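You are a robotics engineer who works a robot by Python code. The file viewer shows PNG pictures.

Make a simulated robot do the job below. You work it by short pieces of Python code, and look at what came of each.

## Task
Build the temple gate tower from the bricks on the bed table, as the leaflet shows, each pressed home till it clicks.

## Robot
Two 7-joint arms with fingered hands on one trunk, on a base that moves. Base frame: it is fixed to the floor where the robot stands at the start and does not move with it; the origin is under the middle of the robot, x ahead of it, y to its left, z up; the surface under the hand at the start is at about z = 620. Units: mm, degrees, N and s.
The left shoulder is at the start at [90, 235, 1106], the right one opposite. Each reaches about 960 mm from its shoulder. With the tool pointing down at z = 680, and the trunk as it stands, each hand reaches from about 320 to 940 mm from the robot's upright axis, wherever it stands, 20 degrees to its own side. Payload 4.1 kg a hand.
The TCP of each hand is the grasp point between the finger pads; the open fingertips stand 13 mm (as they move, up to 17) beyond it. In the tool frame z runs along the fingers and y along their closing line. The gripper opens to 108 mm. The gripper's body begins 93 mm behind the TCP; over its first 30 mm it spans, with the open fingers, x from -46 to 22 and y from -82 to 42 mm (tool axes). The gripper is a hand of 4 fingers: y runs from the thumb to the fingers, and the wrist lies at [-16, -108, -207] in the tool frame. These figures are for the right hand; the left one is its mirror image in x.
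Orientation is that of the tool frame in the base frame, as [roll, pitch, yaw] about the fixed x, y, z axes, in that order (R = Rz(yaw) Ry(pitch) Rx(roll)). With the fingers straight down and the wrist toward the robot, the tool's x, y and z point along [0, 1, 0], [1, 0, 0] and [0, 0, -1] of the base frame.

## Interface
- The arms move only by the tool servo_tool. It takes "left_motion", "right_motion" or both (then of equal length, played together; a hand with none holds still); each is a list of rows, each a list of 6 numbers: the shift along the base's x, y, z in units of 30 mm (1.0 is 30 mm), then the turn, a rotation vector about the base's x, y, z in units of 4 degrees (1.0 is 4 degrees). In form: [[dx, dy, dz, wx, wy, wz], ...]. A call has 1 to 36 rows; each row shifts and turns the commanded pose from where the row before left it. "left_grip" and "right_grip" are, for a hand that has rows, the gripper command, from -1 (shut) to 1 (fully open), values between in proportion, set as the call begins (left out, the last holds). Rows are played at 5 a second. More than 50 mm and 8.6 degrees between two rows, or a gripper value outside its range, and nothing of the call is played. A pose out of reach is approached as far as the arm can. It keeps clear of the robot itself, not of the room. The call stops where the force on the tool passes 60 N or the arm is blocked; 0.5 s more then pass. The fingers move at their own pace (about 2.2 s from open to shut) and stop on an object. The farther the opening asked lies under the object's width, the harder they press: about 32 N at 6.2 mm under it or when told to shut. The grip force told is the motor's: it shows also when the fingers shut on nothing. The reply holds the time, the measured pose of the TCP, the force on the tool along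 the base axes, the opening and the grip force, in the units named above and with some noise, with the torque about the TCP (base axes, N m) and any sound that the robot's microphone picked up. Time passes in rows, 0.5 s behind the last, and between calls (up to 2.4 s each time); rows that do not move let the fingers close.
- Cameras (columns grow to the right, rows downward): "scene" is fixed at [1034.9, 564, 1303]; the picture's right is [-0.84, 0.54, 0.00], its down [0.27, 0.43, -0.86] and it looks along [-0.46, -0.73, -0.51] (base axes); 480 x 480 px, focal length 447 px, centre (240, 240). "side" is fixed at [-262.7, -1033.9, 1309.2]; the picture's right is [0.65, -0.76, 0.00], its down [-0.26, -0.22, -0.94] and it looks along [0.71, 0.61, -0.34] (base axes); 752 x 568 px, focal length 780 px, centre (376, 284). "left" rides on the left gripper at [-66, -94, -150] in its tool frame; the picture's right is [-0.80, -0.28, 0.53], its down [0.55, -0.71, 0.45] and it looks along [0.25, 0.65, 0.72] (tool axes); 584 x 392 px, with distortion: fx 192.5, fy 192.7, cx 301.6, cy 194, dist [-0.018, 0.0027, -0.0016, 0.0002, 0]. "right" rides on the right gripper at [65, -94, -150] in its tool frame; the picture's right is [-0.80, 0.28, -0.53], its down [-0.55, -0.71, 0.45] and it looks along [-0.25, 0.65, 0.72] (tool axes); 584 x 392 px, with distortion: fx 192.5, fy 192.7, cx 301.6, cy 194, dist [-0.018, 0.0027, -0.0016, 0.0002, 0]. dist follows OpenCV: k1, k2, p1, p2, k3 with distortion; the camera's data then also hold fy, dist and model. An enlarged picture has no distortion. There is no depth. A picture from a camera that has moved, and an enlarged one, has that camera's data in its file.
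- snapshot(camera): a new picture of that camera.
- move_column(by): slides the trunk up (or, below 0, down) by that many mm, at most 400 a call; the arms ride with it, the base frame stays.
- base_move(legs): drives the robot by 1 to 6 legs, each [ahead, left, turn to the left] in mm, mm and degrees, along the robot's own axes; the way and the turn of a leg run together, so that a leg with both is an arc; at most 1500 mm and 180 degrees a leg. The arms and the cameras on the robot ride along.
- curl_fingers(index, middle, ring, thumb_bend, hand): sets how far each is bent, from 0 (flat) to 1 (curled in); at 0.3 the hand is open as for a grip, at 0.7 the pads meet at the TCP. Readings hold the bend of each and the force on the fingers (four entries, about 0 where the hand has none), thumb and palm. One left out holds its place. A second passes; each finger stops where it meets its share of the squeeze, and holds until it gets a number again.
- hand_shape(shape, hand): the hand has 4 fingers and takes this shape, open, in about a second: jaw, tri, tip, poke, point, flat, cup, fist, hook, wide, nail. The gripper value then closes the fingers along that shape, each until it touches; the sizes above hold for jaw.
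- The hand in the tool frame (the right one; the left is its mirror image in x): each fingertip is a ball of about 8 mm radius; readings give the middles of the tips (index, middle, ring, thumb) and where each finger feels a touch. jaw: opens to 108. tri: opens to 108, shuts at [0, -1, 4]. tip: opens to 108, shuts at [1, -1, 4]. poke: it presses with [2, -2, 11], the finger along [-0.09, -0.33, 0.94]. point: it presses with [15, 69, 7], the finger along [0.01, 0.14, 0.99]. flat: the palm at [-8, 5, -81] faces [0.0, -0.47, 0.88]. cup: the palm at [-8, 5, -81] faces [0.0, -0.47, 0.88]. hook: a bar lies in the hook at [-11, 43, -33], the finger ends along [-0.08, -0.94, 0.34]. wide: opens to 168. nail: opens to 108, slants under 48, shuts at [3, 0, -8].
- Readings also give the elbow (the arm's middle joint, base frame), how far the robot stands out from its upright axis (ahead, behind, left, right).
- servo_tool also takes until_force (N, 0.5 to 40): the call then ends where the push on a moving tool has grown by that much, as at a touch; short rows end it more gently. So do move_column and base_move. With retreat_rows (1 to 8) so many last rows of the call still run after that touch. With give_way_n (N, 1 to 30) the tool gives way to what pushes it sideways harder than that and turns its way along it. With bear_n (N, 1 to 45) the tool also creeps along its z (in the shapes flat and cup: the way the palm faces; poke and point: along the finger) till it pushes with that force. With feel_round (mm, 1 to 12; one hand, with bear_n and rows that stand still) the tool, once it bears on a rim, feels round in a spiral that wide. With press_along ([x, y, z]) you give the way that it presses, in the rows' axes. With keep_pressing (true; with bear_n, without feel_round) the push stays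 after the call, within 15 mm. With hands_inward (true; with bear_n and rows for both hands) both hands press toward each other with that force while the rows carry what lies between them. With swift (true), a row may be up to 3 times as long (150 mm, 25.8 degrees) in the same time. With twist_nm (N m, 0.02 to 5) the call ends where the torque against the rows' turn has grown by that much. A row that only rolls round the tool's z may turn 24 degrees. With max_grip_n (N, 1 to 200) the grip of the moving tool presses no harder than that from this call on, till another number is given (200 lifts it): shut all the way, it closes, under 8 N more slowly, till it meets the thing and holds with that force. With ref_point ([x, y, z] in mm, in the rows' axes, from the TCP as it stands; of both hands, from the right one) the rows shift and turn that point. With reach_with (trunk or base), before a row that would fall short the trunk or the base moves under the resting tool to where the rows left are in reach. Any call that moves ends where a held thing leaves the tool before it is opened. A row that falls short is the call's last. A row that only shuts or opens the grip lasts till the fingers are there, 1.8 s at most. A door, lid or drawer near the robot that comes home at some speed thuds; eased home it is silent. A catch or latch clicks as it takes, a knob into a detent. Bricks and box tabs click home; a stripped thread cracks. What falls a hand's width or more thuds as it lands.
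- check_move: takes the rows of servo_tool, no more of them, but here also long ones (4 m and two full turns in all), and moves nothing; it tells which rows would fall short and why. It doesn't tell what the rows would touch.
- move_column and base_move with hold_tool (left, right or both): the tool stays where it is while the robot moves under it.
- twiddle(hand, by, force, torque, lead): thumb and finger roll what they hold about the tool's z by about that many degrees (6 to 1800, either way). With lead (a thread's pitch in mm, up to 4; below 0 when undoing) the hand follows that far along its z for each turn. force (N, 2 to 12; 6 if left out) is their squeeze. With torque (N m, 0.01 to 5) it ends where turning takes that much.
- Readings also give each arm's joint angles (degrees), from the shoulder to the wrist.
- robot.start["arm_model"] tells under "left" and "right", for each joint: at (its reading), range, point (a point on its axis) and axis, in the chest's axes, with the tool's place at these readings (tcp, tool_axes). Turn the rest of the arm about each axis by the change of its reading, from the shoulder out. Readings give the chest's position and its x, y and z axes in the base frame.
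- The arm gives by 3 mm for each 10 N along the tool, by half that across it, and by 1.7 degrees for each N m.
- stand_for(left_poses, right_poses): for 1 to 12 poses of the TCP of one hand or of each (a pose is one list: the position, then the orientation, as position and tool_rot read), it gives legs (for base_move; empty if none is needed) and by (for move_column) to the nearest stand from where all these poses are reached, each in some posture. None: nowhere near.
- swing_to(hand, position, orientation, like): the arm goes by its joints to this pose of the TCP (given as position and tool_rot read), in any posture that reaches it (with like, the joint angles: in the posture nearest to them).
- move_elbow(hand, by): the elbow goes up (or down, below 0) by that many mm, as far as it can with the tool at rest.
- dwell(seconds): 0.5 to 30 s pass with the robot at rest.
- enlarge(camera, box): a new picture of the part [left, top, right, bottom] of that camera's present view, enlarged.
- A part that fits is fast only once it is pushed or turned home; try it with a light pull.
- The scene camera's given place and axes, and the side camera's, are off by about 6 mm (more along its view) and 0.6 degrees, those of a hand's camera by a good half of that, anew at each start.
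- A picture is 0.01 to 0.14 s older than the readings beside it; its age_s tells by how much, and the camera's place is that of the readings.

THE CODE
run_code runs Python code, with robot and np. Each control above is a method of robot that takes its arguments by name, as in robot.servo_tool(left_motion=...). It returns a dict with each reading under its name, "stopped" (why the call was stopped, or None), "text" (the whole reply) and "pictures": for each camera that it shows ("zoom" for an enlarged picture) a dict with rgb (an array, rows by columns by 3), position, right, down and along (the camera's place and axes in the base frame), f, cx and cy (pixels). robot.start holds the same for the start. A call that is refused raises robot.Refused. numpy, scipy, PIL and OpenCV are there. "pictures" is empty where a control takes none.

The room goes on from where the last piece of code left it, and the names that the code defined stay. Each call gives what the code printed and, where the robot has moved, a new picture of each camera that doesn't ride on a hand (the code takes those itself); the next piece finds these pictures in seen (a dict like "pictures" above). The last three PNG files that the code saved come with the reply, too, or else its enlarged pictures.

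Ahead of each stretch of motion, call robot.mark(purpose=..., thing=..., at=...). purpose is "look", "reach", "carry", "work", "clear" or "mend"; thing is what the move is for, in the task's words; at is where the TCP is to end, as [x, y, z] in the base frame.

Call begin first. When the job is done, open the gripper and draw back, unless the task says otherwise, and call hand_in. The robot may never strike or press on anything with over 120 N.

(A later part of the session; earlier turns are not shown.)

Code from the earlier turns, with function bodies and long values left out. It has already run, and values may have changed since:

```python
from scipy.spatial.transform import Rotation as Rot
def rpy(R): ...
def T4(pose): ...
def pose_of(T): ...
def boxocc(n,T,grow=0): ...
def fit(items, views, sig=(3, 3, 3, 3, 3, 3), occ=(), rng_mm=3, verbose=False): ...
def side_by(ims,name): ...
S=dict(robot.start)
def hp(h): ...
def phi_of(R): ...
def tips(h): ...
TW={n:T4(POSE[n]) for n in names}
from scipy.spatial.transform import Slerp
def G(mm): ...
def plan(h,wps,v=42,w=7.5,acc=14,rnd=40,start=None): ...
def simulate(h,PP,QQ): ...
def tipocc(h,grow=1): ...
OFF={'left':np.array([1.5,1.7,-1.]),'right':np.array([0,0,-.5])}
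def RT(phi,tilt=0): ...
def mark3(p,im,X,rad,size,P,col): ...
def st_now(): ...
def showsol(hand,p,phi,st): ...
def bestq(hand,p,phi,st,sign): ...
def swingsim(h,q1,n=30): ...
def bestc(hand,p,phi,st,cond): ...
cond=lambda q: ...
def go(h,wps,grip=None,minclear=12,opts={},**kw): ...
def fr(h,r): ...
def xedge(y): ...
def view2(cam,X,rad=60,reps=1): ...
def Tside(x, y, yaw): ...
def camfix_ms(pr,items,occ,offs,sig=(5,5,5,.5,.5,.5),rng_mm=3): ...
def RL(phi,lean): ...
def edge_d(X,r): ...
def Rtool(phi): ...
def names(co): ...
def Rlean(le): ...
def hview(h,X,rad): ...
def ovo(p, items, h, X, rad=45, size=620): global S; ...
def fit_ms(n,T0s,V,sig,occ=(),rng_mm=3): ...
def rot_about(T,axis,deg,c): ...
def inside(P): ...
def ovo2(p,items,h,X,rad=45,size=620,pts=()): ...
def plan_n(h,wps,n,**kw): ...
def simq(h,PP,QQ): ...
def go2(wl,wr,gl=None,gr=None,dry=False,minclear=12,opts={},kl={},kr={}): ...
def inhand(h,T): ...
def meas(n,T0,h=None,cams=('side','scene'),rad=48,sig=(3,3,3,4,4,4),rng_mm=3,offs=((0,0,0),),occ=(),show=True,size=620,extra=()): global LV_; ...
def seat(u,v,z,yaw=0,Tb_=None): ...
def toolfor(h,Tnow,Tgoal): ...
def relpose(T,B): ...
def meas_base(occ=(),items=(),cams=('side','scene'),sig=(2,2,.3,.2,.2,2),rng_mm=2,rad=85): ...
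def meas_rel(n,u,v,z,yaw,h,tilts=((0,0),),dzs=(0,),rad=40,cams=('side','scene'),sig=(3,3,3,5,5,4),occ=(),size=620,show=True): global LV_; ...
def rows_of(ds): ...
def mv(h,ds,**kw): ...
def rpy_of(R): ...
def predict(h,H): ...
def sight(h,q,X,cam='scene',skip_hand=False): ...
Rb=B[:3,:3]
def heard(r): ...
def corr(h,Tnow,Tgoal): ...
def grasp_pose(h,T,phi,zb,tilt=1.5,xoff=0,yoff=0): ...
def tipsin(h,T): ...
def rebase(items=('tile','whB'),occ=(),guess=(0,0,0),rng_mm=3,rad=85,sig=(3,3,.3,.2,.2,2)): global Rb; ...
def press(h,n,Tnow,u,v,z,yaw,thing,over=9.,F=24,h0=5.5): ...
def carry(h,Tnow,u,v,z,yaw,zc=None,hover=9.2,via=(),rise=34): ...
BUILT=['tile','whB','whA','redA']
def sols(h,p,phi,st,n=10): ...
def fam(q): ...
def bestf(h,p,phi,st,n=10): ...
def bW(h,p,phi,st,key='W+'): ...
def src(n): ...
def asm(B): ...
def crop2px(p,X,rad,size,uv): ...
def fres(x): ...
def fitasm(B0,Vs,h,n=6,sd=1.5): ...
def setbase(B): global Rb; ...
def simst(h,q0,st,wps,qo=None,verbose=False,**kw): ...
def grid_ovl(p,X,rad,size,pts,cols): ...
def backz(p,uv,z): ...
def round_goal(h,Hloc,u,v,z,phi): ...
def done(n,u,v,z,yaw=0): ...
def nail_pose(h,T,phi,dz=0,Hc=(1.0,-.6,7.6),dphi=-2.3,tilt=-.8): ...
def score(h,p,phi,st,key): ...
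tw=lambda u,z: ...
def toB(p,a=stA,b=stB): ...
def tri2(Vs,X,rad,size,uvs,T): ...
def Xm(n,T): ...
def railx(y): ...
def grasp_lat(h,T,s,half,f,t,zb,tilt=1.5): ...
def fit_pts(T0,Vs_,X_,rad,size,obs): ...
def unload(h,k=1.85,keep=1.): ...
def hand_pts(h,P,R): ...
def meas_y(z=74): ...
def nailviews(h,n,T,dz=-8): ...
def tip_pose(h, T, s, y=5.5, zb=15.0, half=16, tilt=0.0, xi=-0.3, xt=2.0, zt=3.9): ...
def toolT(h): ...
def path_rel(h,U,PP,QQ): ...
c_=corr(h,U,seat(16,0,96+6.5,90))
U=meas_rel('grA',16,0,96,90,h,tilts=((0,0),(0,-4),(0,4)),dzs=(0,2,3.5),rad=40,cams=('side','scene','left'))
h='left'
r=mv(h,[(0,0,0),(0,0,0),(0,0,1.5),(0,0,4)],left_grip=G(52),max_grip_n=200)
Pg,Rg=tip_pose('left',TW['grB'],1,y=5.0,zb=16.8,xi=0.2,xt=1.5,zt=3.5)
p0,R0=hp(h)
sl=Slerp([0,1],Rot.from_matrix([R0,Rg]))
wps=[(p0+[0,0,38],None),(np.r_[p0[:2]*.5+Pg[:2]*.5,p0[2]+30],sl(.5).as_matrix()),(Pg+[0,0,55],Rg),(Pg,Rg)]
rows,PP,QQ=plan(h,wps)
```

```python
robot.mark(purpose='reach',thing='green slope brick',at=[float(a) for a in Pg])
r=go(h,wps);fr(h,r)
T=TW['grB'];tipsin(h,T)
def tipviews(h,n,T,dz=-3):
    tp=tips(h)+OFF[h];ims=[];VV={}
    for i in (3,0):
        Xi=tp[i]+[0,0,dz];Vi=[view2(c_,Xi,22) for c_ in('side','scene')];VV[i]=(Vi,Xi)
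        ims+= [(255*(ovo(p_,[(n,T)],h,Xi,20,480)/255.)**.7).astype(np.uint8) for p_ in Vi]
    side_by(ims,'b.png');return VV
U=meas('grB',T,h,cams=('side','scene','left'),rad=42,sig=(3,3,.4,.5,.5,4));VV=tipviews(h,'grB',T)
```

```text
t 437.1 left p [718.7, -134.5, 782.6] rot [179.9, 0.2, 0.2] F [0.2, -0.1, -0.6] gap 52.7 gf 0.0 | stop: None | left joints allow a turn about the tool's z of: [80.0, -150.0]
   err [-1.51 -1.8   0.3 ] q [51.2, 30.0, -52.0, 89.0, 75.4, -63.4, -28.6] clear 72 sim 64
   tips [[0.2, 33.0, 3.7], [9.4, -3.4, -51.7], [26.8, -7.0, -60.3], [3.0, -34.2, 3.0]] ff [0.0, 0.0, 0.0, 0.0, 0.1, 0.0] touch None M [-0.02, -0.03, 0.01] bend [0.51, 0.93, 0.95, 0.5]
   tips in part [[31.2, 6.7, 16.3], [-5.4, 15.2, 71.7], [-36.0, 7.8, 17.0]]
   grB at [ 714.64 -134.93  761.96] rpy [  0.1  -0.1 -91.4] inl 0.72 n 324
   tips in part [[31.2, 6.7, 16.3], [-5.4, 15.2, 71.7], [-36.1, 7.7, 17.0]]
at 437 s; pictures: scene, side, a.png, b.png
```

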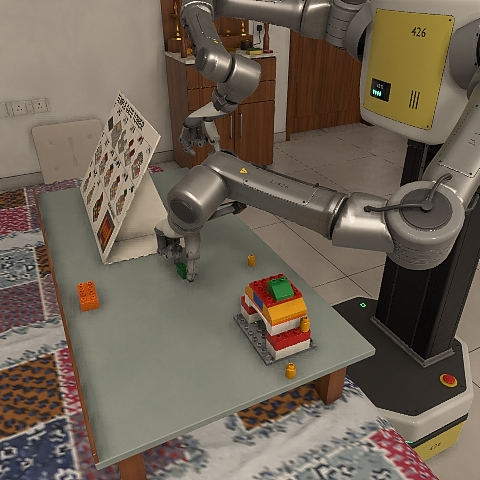

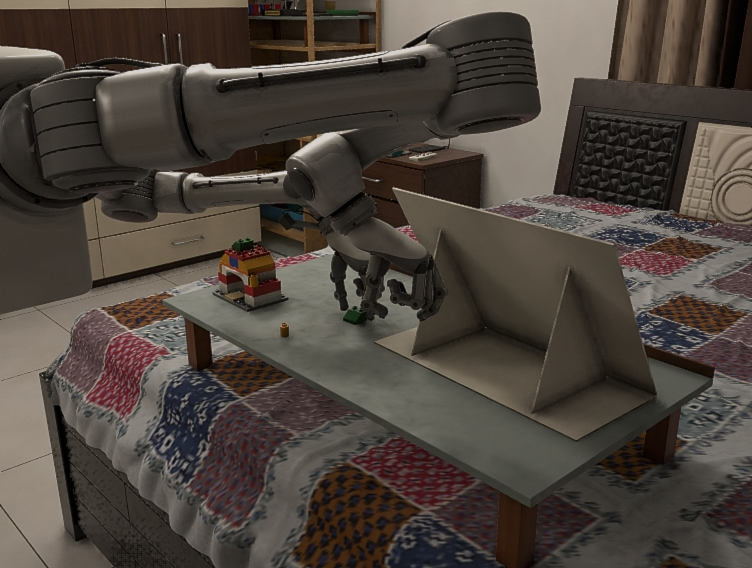

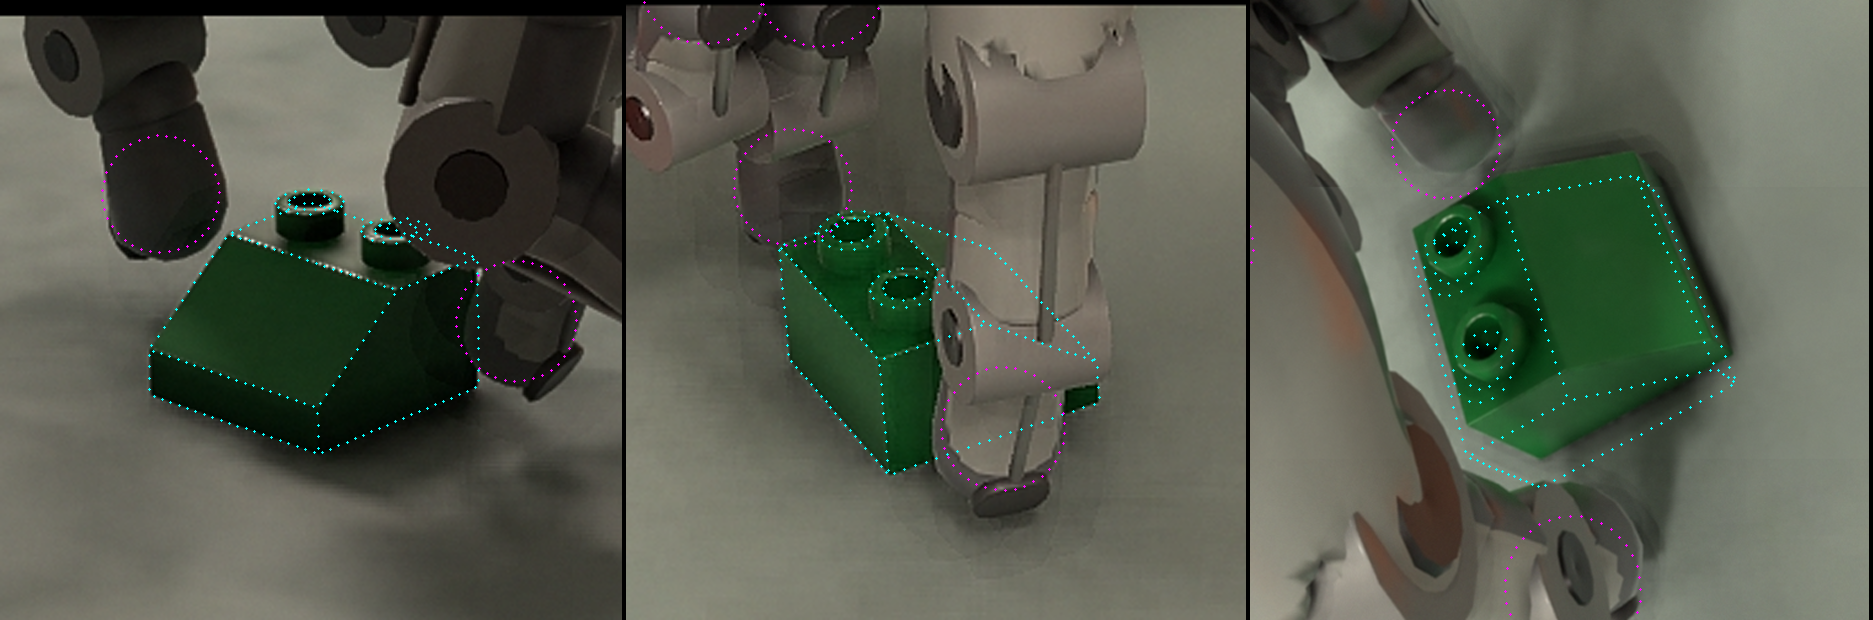

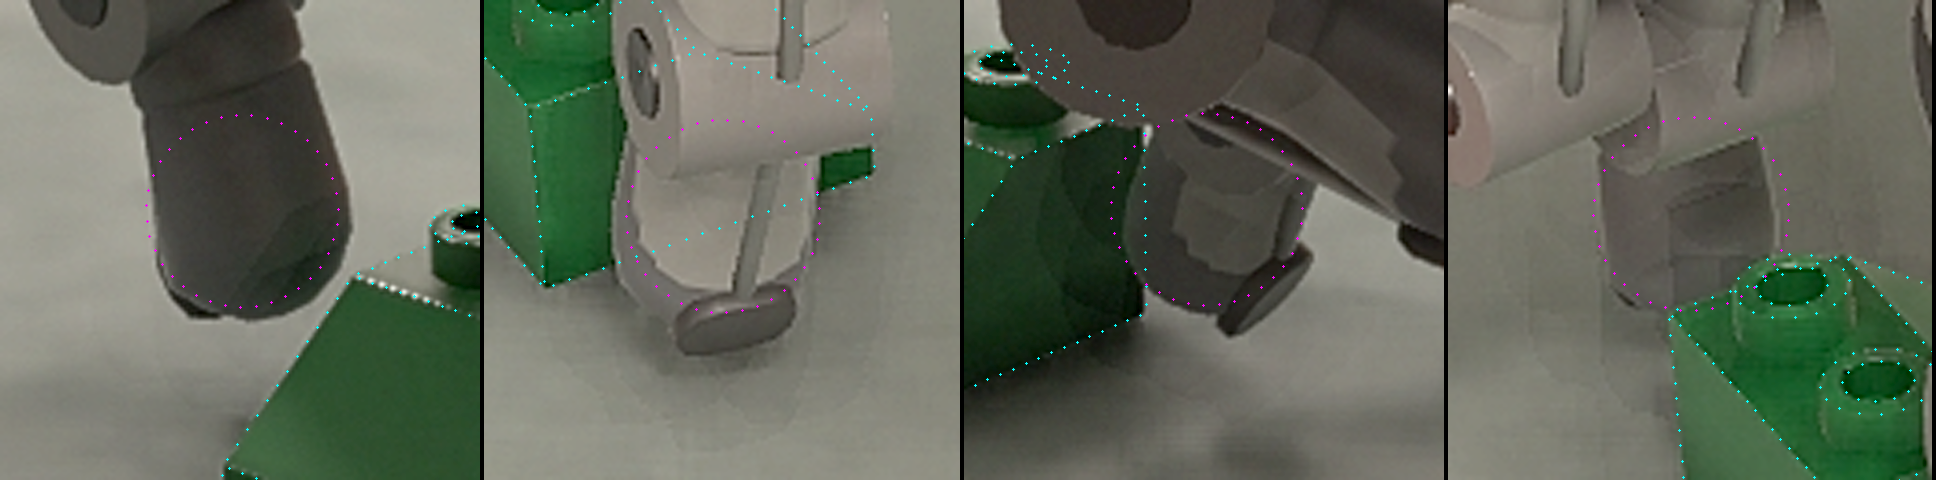

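```python
d=T[:3,:3]@np.array([3.0,-2.2,0])
r=mv(h,[tuple(d)]+[(0,0,0)]*6,left_grip=-1,max_grip_n=28);fr(h,r)
U=meas('grB',TW['grB'],h,cams=('side','scene','left'),rad=36,sig=(3,3,2,3,3,4))
```

```text
t 439.0 left p [716.7, -137.8, 783.6] rot [179.9, 0.3, 0.2] F [-1.2, -0.1, 0.2] gap 24.7 gf 27.8 | stop: None | left joints allow a turn about the tool's z of: [80.0, -150.0]
   tips [[0.6, 18.3, 3.4], [9.6, -3.7, -57.5], [26.8, -6.5, -64.9], [1.5, -22.5, 3.2]] ff [25.1, 0.1, 0.0, 0.0, 25.1, 0.1] touch [[0.4, 13.8, 4.0], None, None, [1.1, -16.1, 3.2]] M [-0.02, 0.01, 0.03] bend [0.62, 0.96, 0.98, 0.58]
   grB at [ 714.41 -134.89  762.56] rpy [  0.3  -0.3 -91.1] inl 0.74 n 288
   tips in part [[19.9, 5.0, 16.9], [-2.1, 14.1, 77.8], [-20.9, 5.0, 17.3]]
at 439 s; pictures: scene, side, a.png
```

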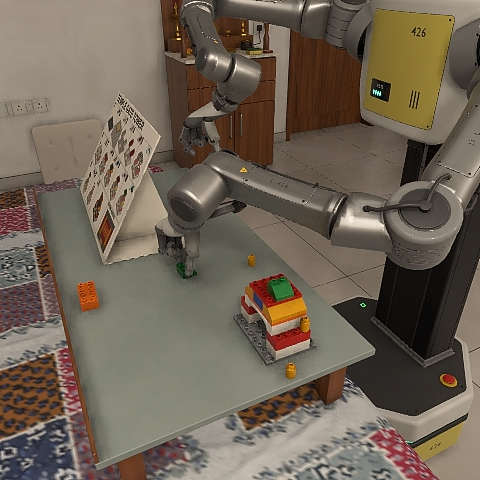

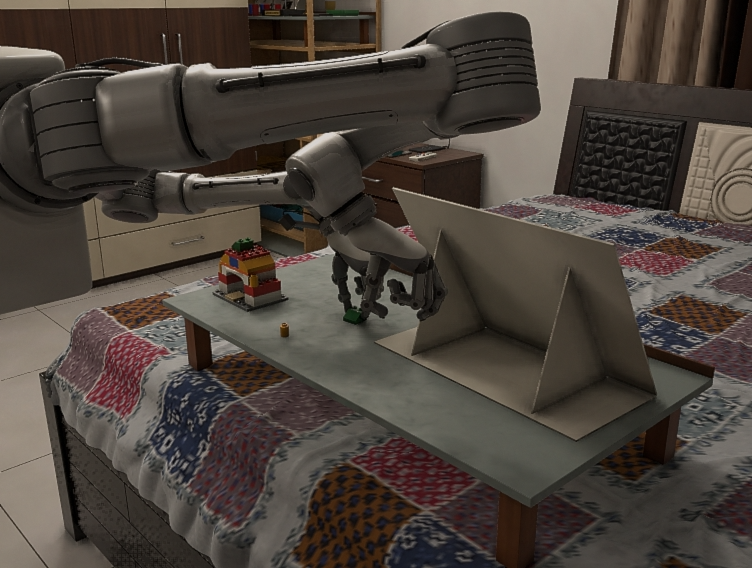

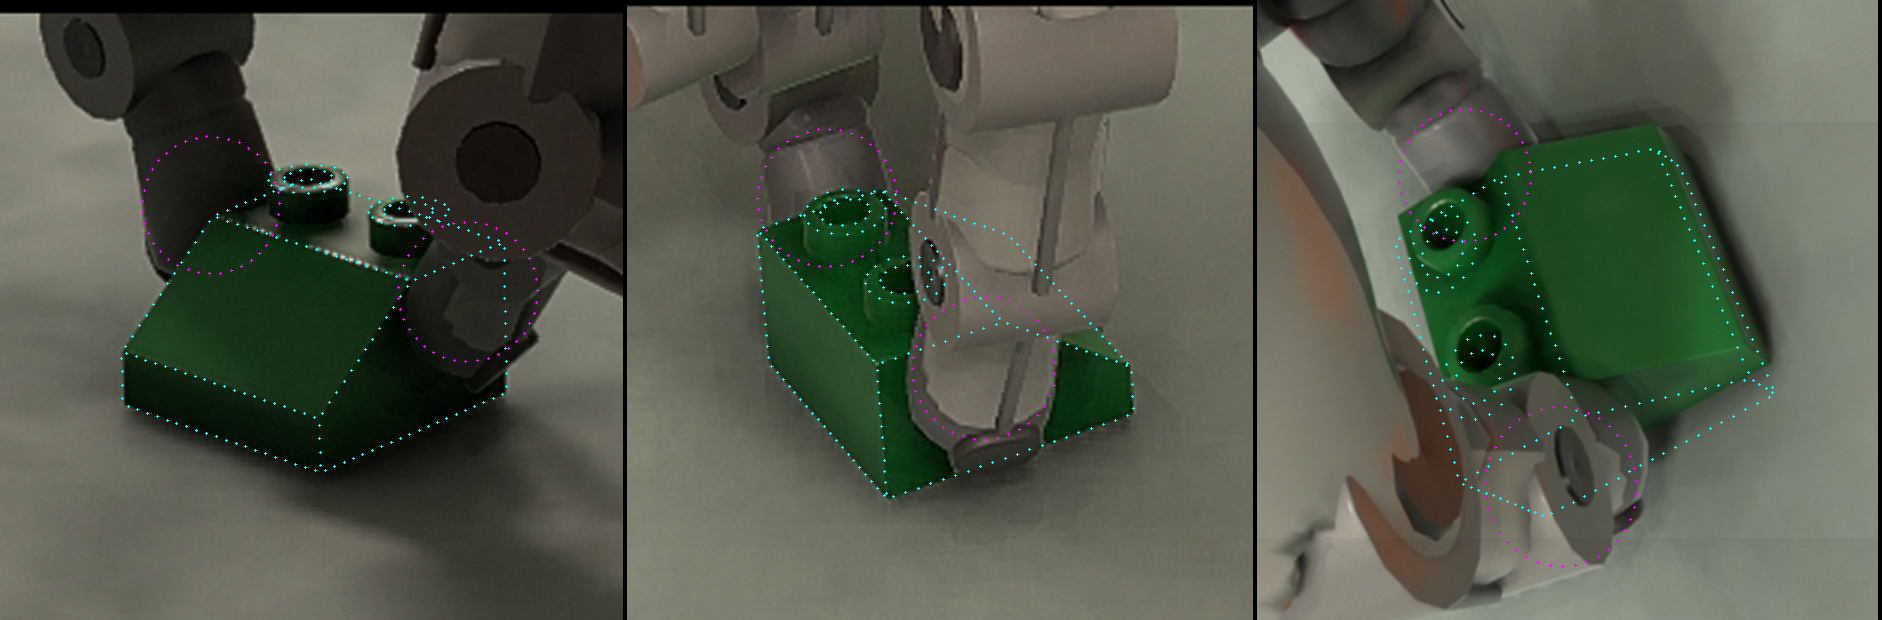

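```python
Vs=rebase(items=tuple(BUILT));setbase(TW['base'])
Pg,Rg=toolfor(h,U,seat(-20.5,0,96+9.5,-90));p0,R0=hp(h)
sl=Slerp([0,1],Rot.from_matrix([R0,Rg]))
wps=[(p0+[0,4,38],sl(.03).as_matrix()),(np.r_[p0[:2]*.55+Pg[:2]*.45,Pg[2]+18],sl(.55).as_matrix()),(Pg+[0,0,17],Rg),(Pg,Rg)]
rows,PP,QQ=plan(h,wps,v=36,w=7.5,acc=10);print(len(rows),simulate(h,PP,QQ),phi_of(Rg));pr_=path_rel(h,U,PP,QQ);print(pr_.tolist())
assert all(z>110 for u,v,z,_ in pr_ if -85<u<-24)
robot.mark(purpose='carry',thing='green slope brick',at=[float(a) for a in Pg])
r=go(h,wps,v=36,w=7.5,acc=10);fr(h,r)
U=meas_rel('grB',-20.5,0,105.5,-90,h,tilts=((0,0),(0,8),(0,-8)),dzs=(0,-2.5),rad=40,cams=('side','scene','left'),occ=[boxocc('grA',TW['grA'],-.15)]);tipsin(h,U)
```

```text
base [670.02 106.22 762.06  82.31] d [-0.5   0.55  0.01  0.03  0.06 -0.47] inl 0.63 n 5006
16 {'clear': 67, 'margin': 13, 'ok': True, 'other': 203, 'q': array([ 30.,  50., -38., 131.,  29., -91.,  62.])} -6.39778117291803
[[-233.0, -76.0, 1.0, -173.0], [-232.0, -76.0, 8.0, -173.0], [-230.0, -76.0, 25.0, -172.0], [-223.0, -73.0, 44.0, -168.0], [-208.0, -68.0, 58.0, -161.0], [-193.0, -62.0, 72.0, -154.0], [-178.0, -56.0, 86.0, -146.0], [-163.0, -50.0, 101.0, -139.0], [-147.0, -45.0, 114.0, -132.0], [-129.0, -38.0, 122.0, -125.0], [-107.0, -30.0, 123.0, -118.0], [-85.0, -22.0, 123.0, -110.0], [-62.0, -14.0, 123.0, -103.0], [-40.0, -7.0, 123.0, -96.0], [-24.0, -1.0, 122.0, -91.0], [-20.0, 0.0, 111.0, -90.0], [-20.0, 0.0, 106.0, -90.0]]
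t 442.7 left p [666.7, 88.7, 888.8] rot [-179.6, 0.3, 83.7] F [1.1, -0.6, 1.1] gap 24.2 gf 27.6 | stop: None | left joints allow a turn about the tool's z of: [250.0, -30.0]
   err [ 1.14 -0.33 -0.24] q [29.7, 49.4, -37.1, 131.4, 29.0, -92.7, 61.5] clear 134 sim 67
   tips [[0.6, 18.3, 3.4], [8.9, -3.4, -64.3], [26.0, -4.0, -71.1], [1.5, -22.5, 3.2]] ff [25.3, 0.0, 0.0, 0.0, 25.4, 0.1] touch [[-0.5, 13.8, 3.7], None, None, [1.2, -18.2, 3.6]] M [-0.01, -0.02, 0.0] bend [0.62, 1.0, 1.0, 0.58]
   grB off seat (u,v,z,rx,ry,rz) [-0.09  0.2  -0.59  0.62 -0.94 -0.23] inl 0.63 n 238
   tips in part [[18.7, 5.7, 17.8], [-3.5, 14.8, 85.2], [-22.1, 5.4, 17.9]]
at 443 s; pictures: scene, side, a.png
```

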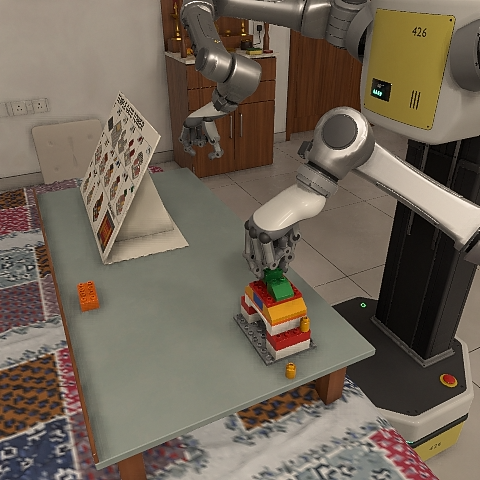

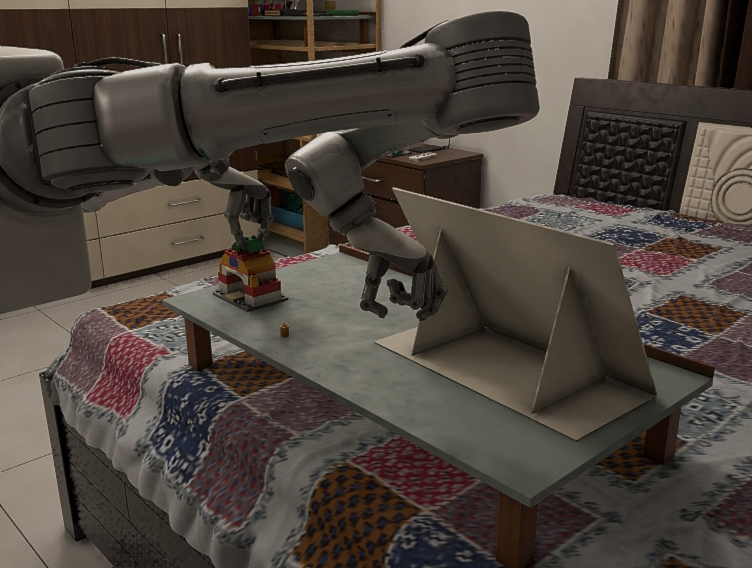

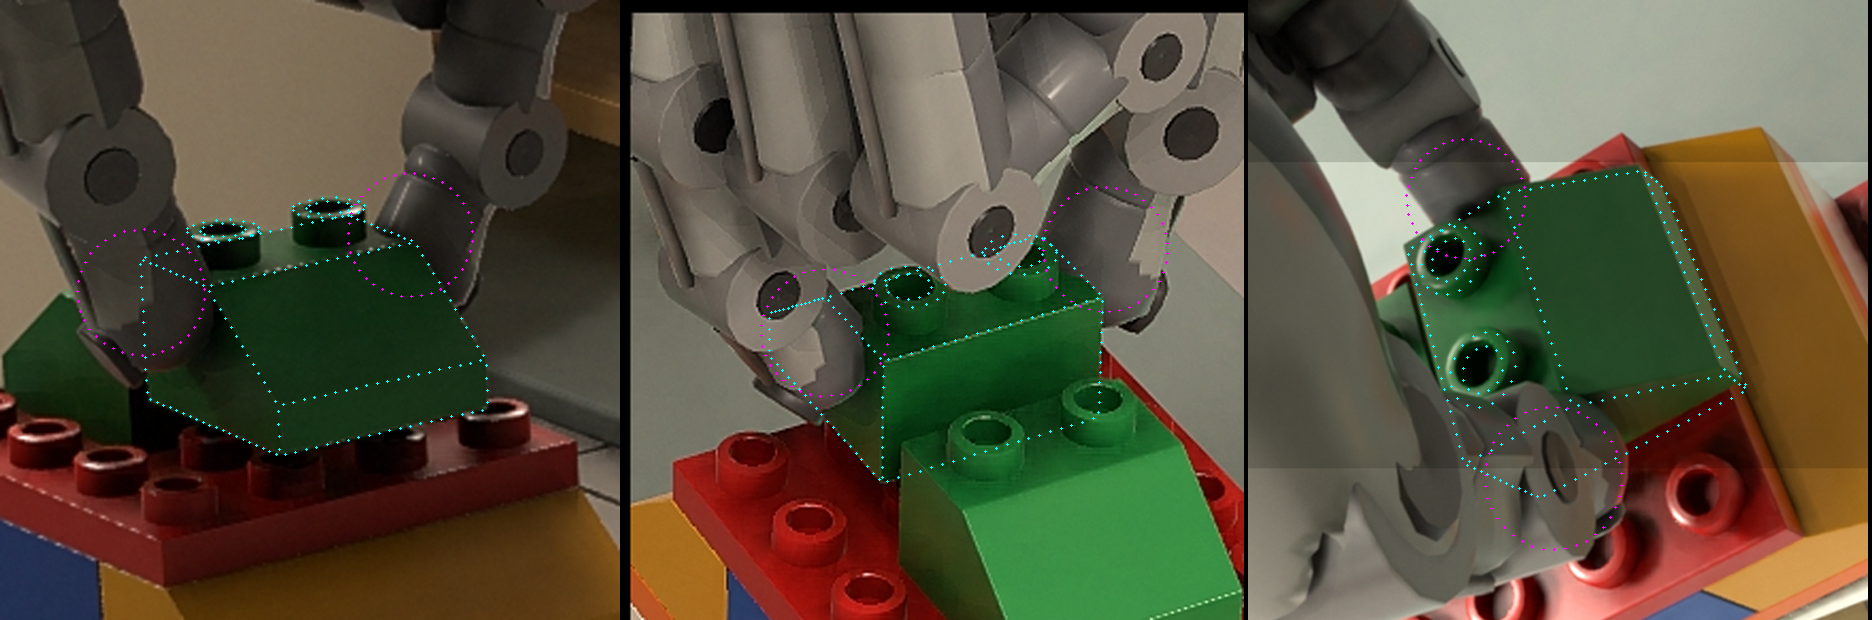

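```python
r=press(h,'grB',U,-16.1,0,96,-90,'green slope brick',over=11,F=28,h0=6)
U=meas_rel('grB',-16,0,96,-90,h,tilts=((0,0),(0,-4),(0,4)),dzs=(0,2,3.5),rad=40,cams=('side','scene','left'),occ=[boxocc('grA',TW['grA'],-.15)]);tipsin(h,U)
```

```text
t 444.2 left p [667.9, 93.6, 877.2] rot [179.5, 1.3, 83.7] F [-1.5, 1.0, 19.3] gap 24.6 gf 28.0 | stop: None | left joints allow a turn about the tool's z of: [250.0, -40.0] heard: click
   tips [[0.6, 18.3, 3.4], [8.9, -3.4, -64.3], [26.0, -4.0, -71.1], [1.3, -22.5, 1.7]] ff [27.3, 0.0, 0.0, 0.1, 29.9, 0.0] touch [[0.2, 14.5, 3.9], None, None, [1.1, -17.2, 3.0]] M [0.06, 0.09, 0.0] bend [0.62, 1.0, 1.0, 0.58]
   ['heard: click']
   grB off seat (u,v,z,rx,ry,rz) [ 0.06 -0.67 -0.12  0.11 -0.33 -0.05] inl 0.58 n 179
   tips in part [[18.6, 5.7, 15.4], [-4.0, 15.4, 82.6], [-22.2, 5.4, 16.7]]
at 444 s; pictures: scene, side, a.png
```

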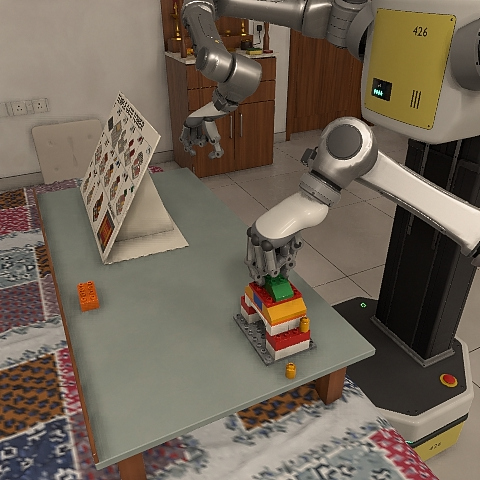

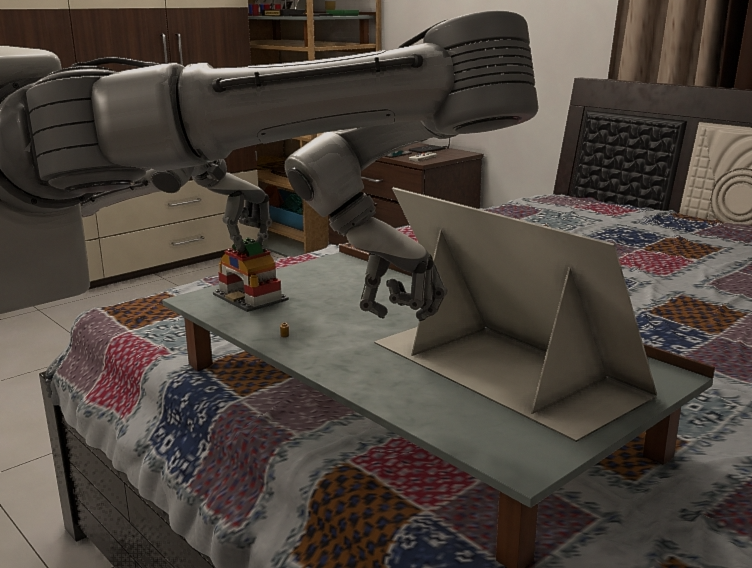

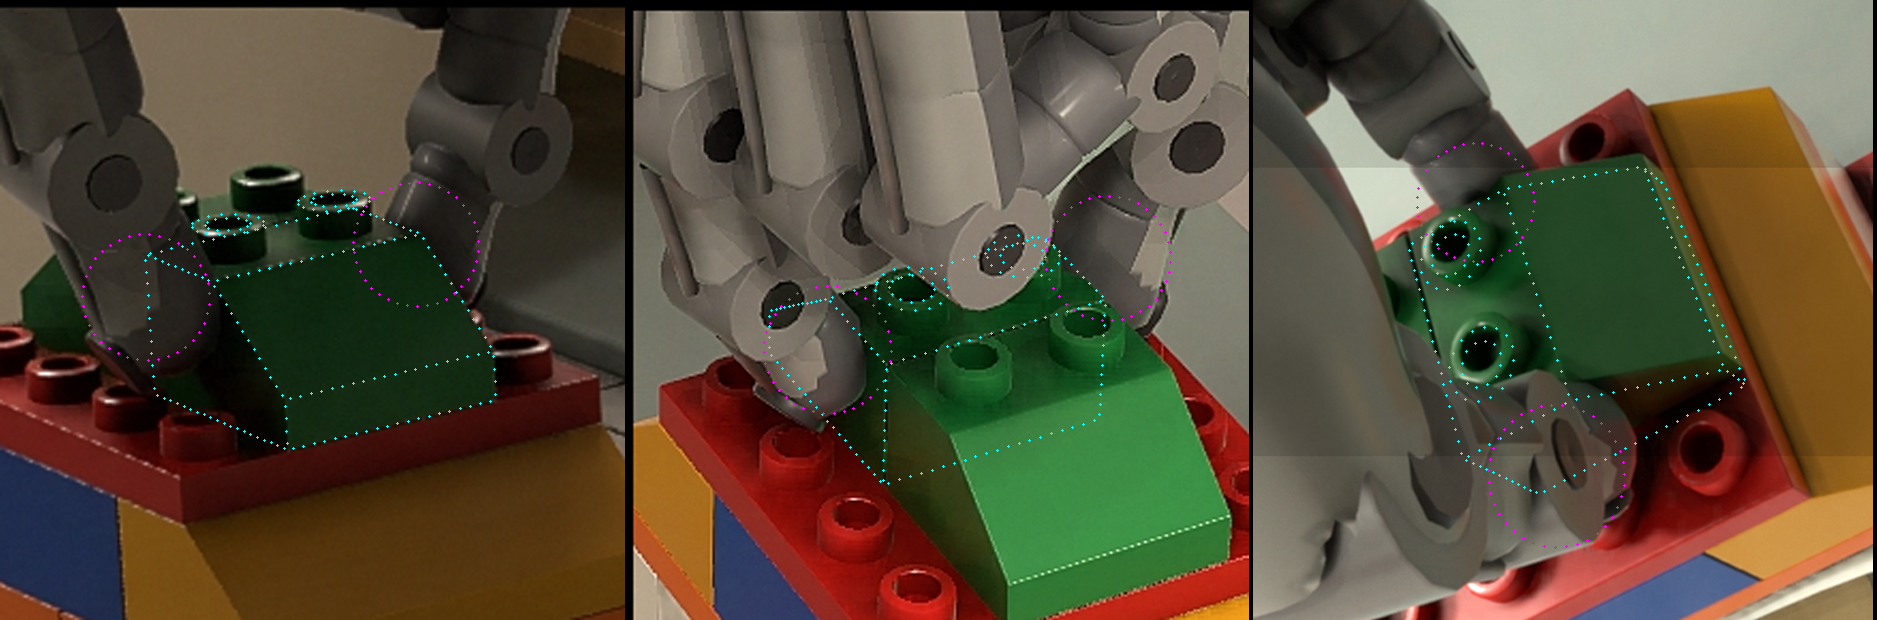

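```python
done('grB',-16,0,96,-90)
h='left'
robot.mark(purpose='clear',thing='green slope brick',at=[float(a) for a in hp(h)[0]+[0,0,40]])
unload(h,keep=1.0)
r=mv(h,[(0,0,0),(0,0,0),(0,0,1.5),(0,0,4)],left_grip=G(46),max_grip_n=200);fr(h,r)
U=meas('orBr',TW['orBr'],None,rad=48,sig=(3,3,.4,.5,.5,3));TW['orBr']=U
def tip_pose2(h,T,phi,zb,tilt=0.,xi=.3,xt=1.5,zt=3.5,yo=-1.):
    sg=1 if h=='left' else -1
    R=RT(phi+np.degrees(np.arctan2(sg*(xt-xi),42)),tilt);return T[:3,3]+[0,0,zb]-R@np.array([sg*(xi+xt)/2,yo,zt])-OFF[h],R
Pg,Rg=tip_pose2(h,U,pose_of(U)[3]-90,15.8,yo=0.5);print(Pg,phi_of(Rg),railx(Pg[1]))
p0,R0=hp(h)
wps=[(p0+[0,0,38],None),([850,-60,905],Rg),(Pg+[0,0,60],Rg),(Pg+[0,0,12],Rg)]
rows,PP,QQ=plan(h,wps);print(len(rows),simulate(h,PP,QQ));print(PP.round().tolist())
print(robot.check_move(left_motion=rows.tolist())['text'][:200])
```

```text
t 445.8 left p [667.1, 93.6, 878.3] rot [179.9, 1.3, 83.7] F [1.3, 0.0, 2.3] gap 24.6 gf 28.4 | stop: None | left joints allow a turn about the tool's z of: [250.0, -90.0]
t 448.3 left p [667.2, 92.8, 883.3] rot [180.0, 1.3, 83.7] F [0.1, 0.6, -0.8] gap 47.9 gf 0.0 | stop: None | left joints allow a turn about the tool's z of: [250.0, -90.0]
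   tips [[0.2, 30.4, 4.3], [10.3, -4.2, -51.4], [27.0, -6.7, -59.8], [3.1, -31.4, 2.9]] ff [0.0, 0.1, 0.0, 0.0, 0.0, 0.0] touch None M [0.01, 0.01, 0.0] bend [0.53, 0.93, 0.95, 0.52]
   orBr at [ 912.09 -161.01  761.74] rpy [ 0.   0.1 80. ] inl 0.47 n 458
[ 909.86 -163.13  781.64] -8.395184729054023 960.379675343156
14 {'clear': 32, 'margin': 12, 'ok': True, 'other': 185, 'q': array([ 65.,   8., -56.,  43.,  30., -57.,  51.])}
[[667.0, 93.0, 883.0], [667.0, 93.0, 894.0], [670.0, 91.0, 915.0], [694.0, 71.0, 919.0], [725.0, 45.0, 916.0], [755.0, 19.0, 913.0], [786.0, -7.0, 911.0], [817.0, -33.0, 908.0], [845.0, -59.0, 902.0], [867.0, -89.0, 887.0], [885.0, -120.0, 868.0], [902.0, -150.0, 849.0], [910.0, -163.0, 823.0], [910.0, -163.0, 802.0], [910.0, -163.0, 794.0]]
every row is in reach
left fingertips at the last pose, as now bent (base frame): [[941.0, -168.0, 790.0], [907.0, -153.0, 845.0], [907.0, -136.0, 853.0], [879.0, -156.0, 790.0]]
at 448 s; pictures: scene, side, a.png
```

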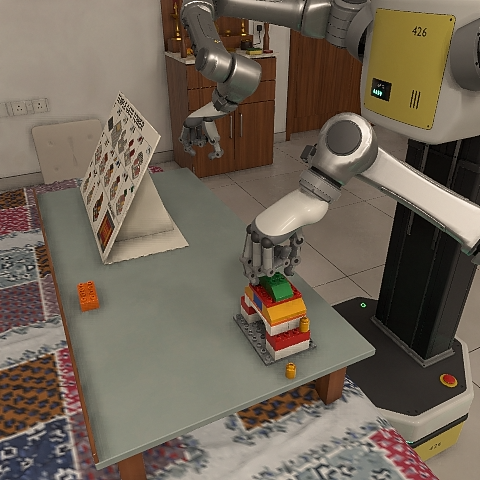

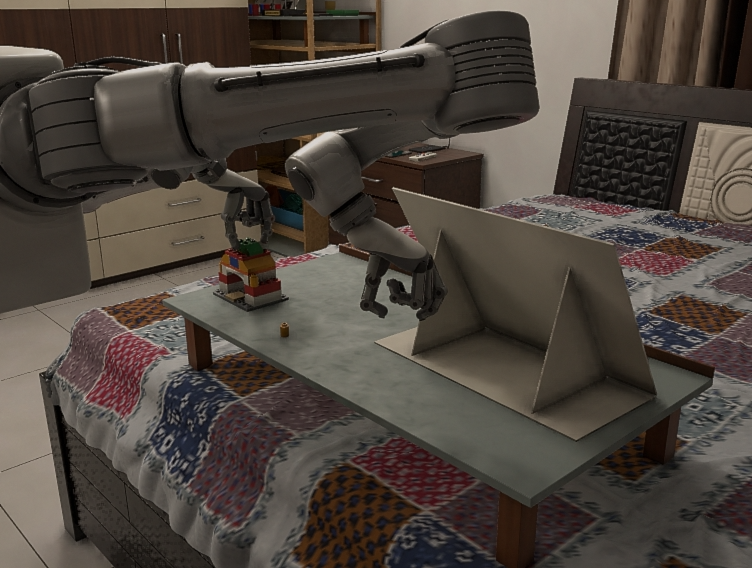

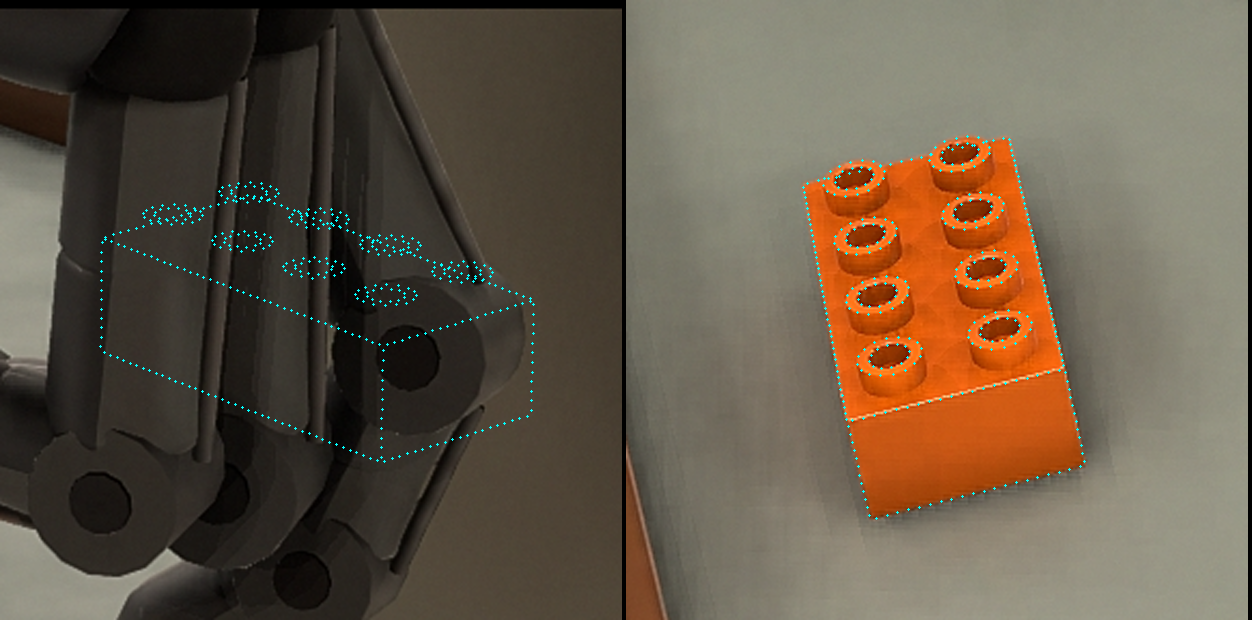

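```python
TW['orBr']=T4([912.1,-160.6,762.02,80.0]);T=TW['orBr']
Pg,Rg=tip_pose2(h,T,-10,15.8,yo=0.5)
wps=[(p0+[0,0,38],None),([850,-60,905],Rg),(Pg+[0,0,62],Rg),(Pg+[0,0,14],Rg)]
robot.mark(purpose='reach',thing='orange 2x4 brick',at=[float(a) for a in Pg])
r=go(h,wps,acc=12);fr(h,r);tipsin(h,T)
X=T[:3,3]+[0,0,18]
Vs=[view2('scene',X,60),hview('left',X,60)]
side_by([ovo(p_,[('orBr',T)],h,X,56,850) for p_ in Vs],'a.png')
```

```text
t 451.7 left p [910.9, -164.4, 795.5] rot [179.8, 0.1, 81.9] F [0.5, -0.3, -0.1] gap 47.9 gf 0.0 | stop: None | left joints allow a turn about the tool's z of: [40.0, -30.0]
   err [-1.03  1.68  0.42] q [64.0, 8.2, -53.9, 45.6, 27.8, -58.4, 51.5] clear 31 sim 32
   tips [[0.2, 30.4, 4.3], [10.3, -4.2, -51.4], [27.0, -6.7, -59.8], [3.1, -31.4, 2.9]] ff [0.0, 0.0, 0.0, 0.0, 0.0, 0.0] touch None M [0.01, 0.03, 0.0] bend [0.53, 0.93, 0.95, 0.52]
   tips in part [[-1.2, -31.2, 28.7], [7.8, 3.9, 84.2], [-0.3, 30.6, 29.9]]
at 452 s; pictures: scene, side, a.png
```

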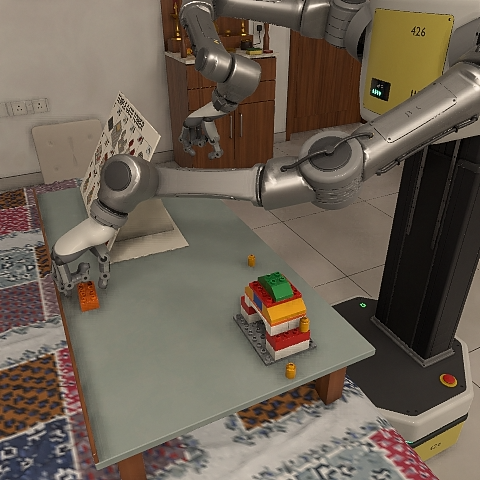

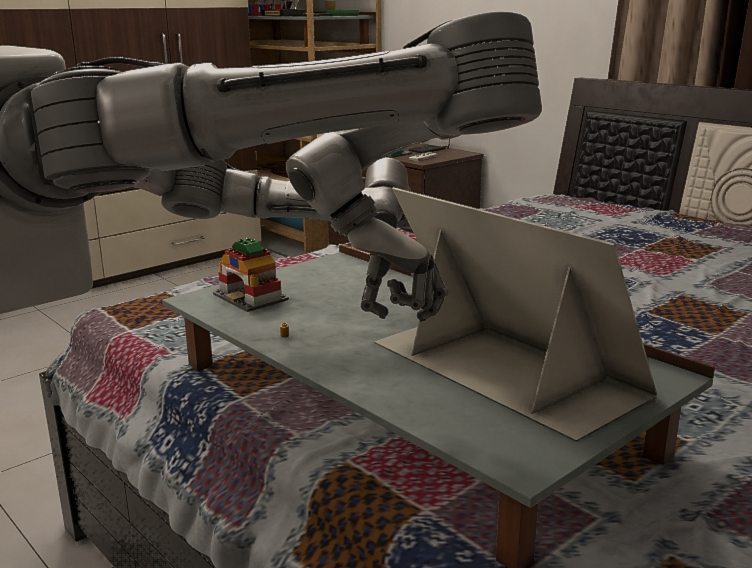

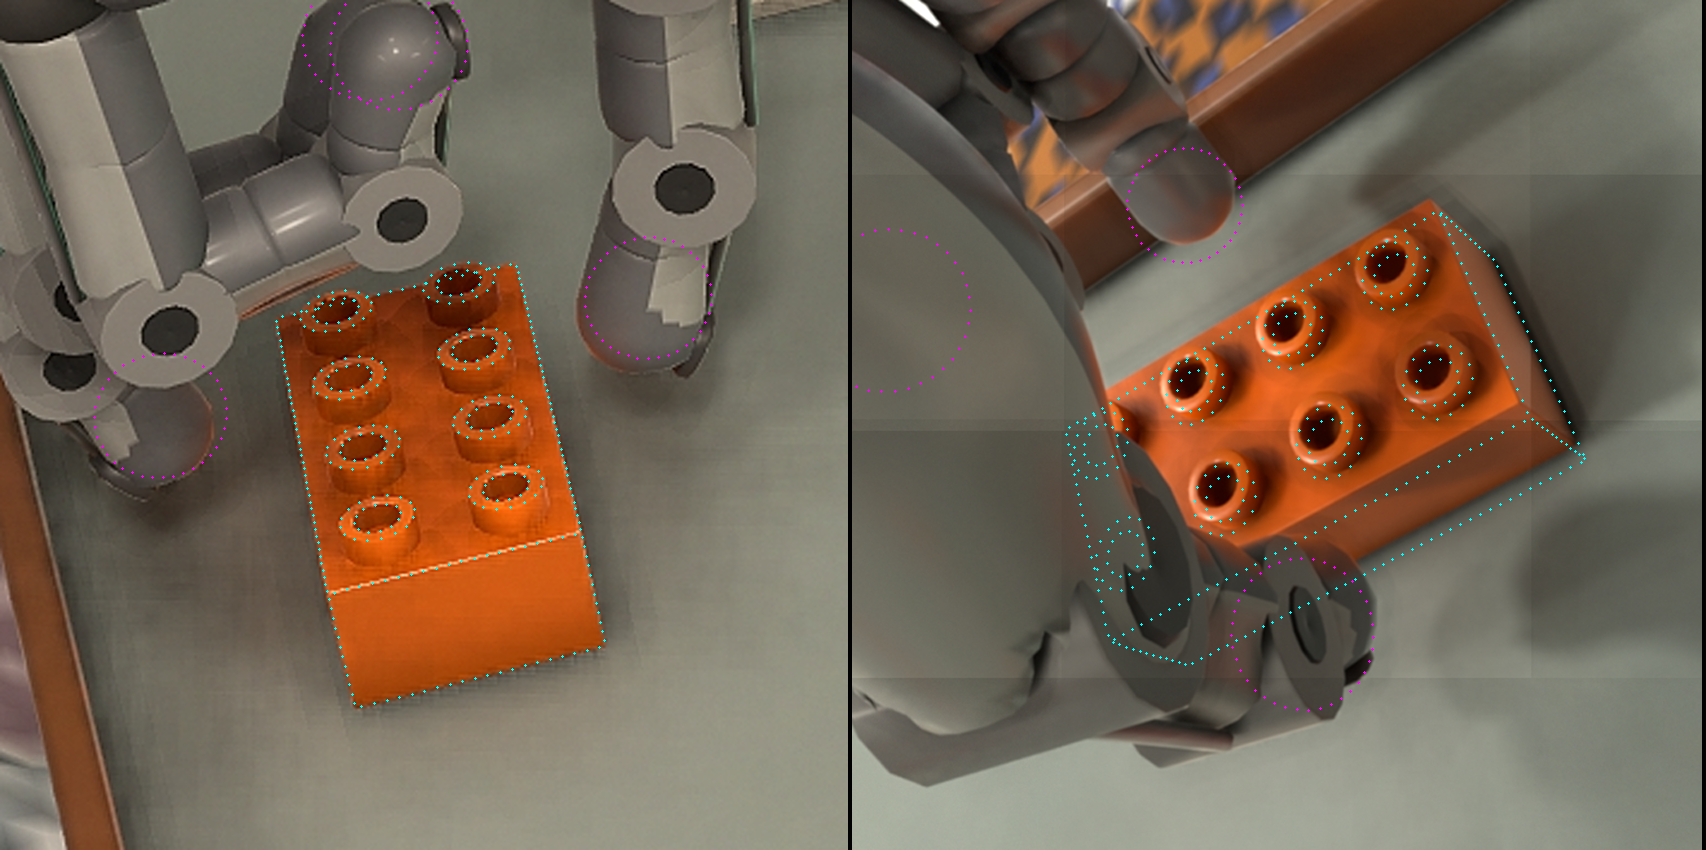

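```python
d=T[:3,:3]@np.array([1.2,0.3,0])
r=mv(h,[(d[0],d[1],-5),(0,0,-5.5),(0,0,-3.2)]);fr(h,r);tipsin(h,T)
assert abs(S['left_ft_force'][2])<3
r=mv(h,[(0,0,0)]*6,left_grip=-1,max_grip_n=28);fr(h,r)
def meas1(n,T0,h,rad,sig):
    X=T0[:3,3]+[0,0,12];Vs=[view2('scene',X,rad),hview(h,X,rad)]
    Ts,d_,info=fit([(n,T0)],Vs[:1],sig=sig,occ=tipocc(h),rng_mm=3);print(relpose(Ts[0],np.eye(4)),info);tipsin(h,Ts[0])
    side_by([ovo(p_,[(n,Ts[0])],h,X,rad*.95,850) for p_ in Vs],'a.png');return Ts[0]
T1=T.copy();T1[2,3]+=.6
U=meas1('orBr',T1,h,50,(3,3,.5,2,2,3))
```

```text
t 453.2 left p [910.6, -161.0, 782.3] rot [179.8, 0.1, 81.9] F [1.2, -0.3, 0.0] gap 47.9 gf 0.1 | stop: None | left joints allow a turn about the tool's z of: [40.0, -30.0]
   tips [[0.2, 30.4, 4.3], [10.3, -4.2, -51.4], [27.0, -6.7, -59.8], [3.1, -31.4, 2.9]] ff [0.1, 0.0, 0.0, 0.1, 0.0, 0.0] touch None M [-0.01, 0.01, 0.02] bend [0.53, 0.93, 0.95, 0.52]
   tips in part [[2.1, -30.3, 15.5], [11.1, 4.8, 71.0], [3.0, 31.5, 16.7]]
t 456.1 left p [910.6, -161.0, 782.2] rot [179.8, 0.1, 81.9] F [-1.1, 0.3, 0.4] gap 26.1 gf 28.3 | stop: None | left joints allow a turn about the tool's z of: [40.0, -30.0]
   tips [[-0.5, 18.9, 4.4], [8.7, -1.7, -63.5], [26.8, -3.4, -70.4], [0.4, -21.0, 2.7]] ff [24.8, 0.0, 0.0, 0.0, 24.7, 0.0] touch [[0.2, 15.4, 4.0], None, None, [0.9, -15.6, 3.7]] M [0.02, -0.01, -0.02] bend [0.61, 1.0, 1.0, 0.59]
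[ 912.81 -160.74  762.65   -0.24    0.09   80.12] {'n': 289, 'med': 0.07955659137286375, 'inl': 0.7376543209876543}
   tips in part [[1.0, -18.2, 14.5], [9.5, 2.6, 82.5], [0.6, 21.7, 16.3]]
at 456 s; pictures: scene, side, a.png
```

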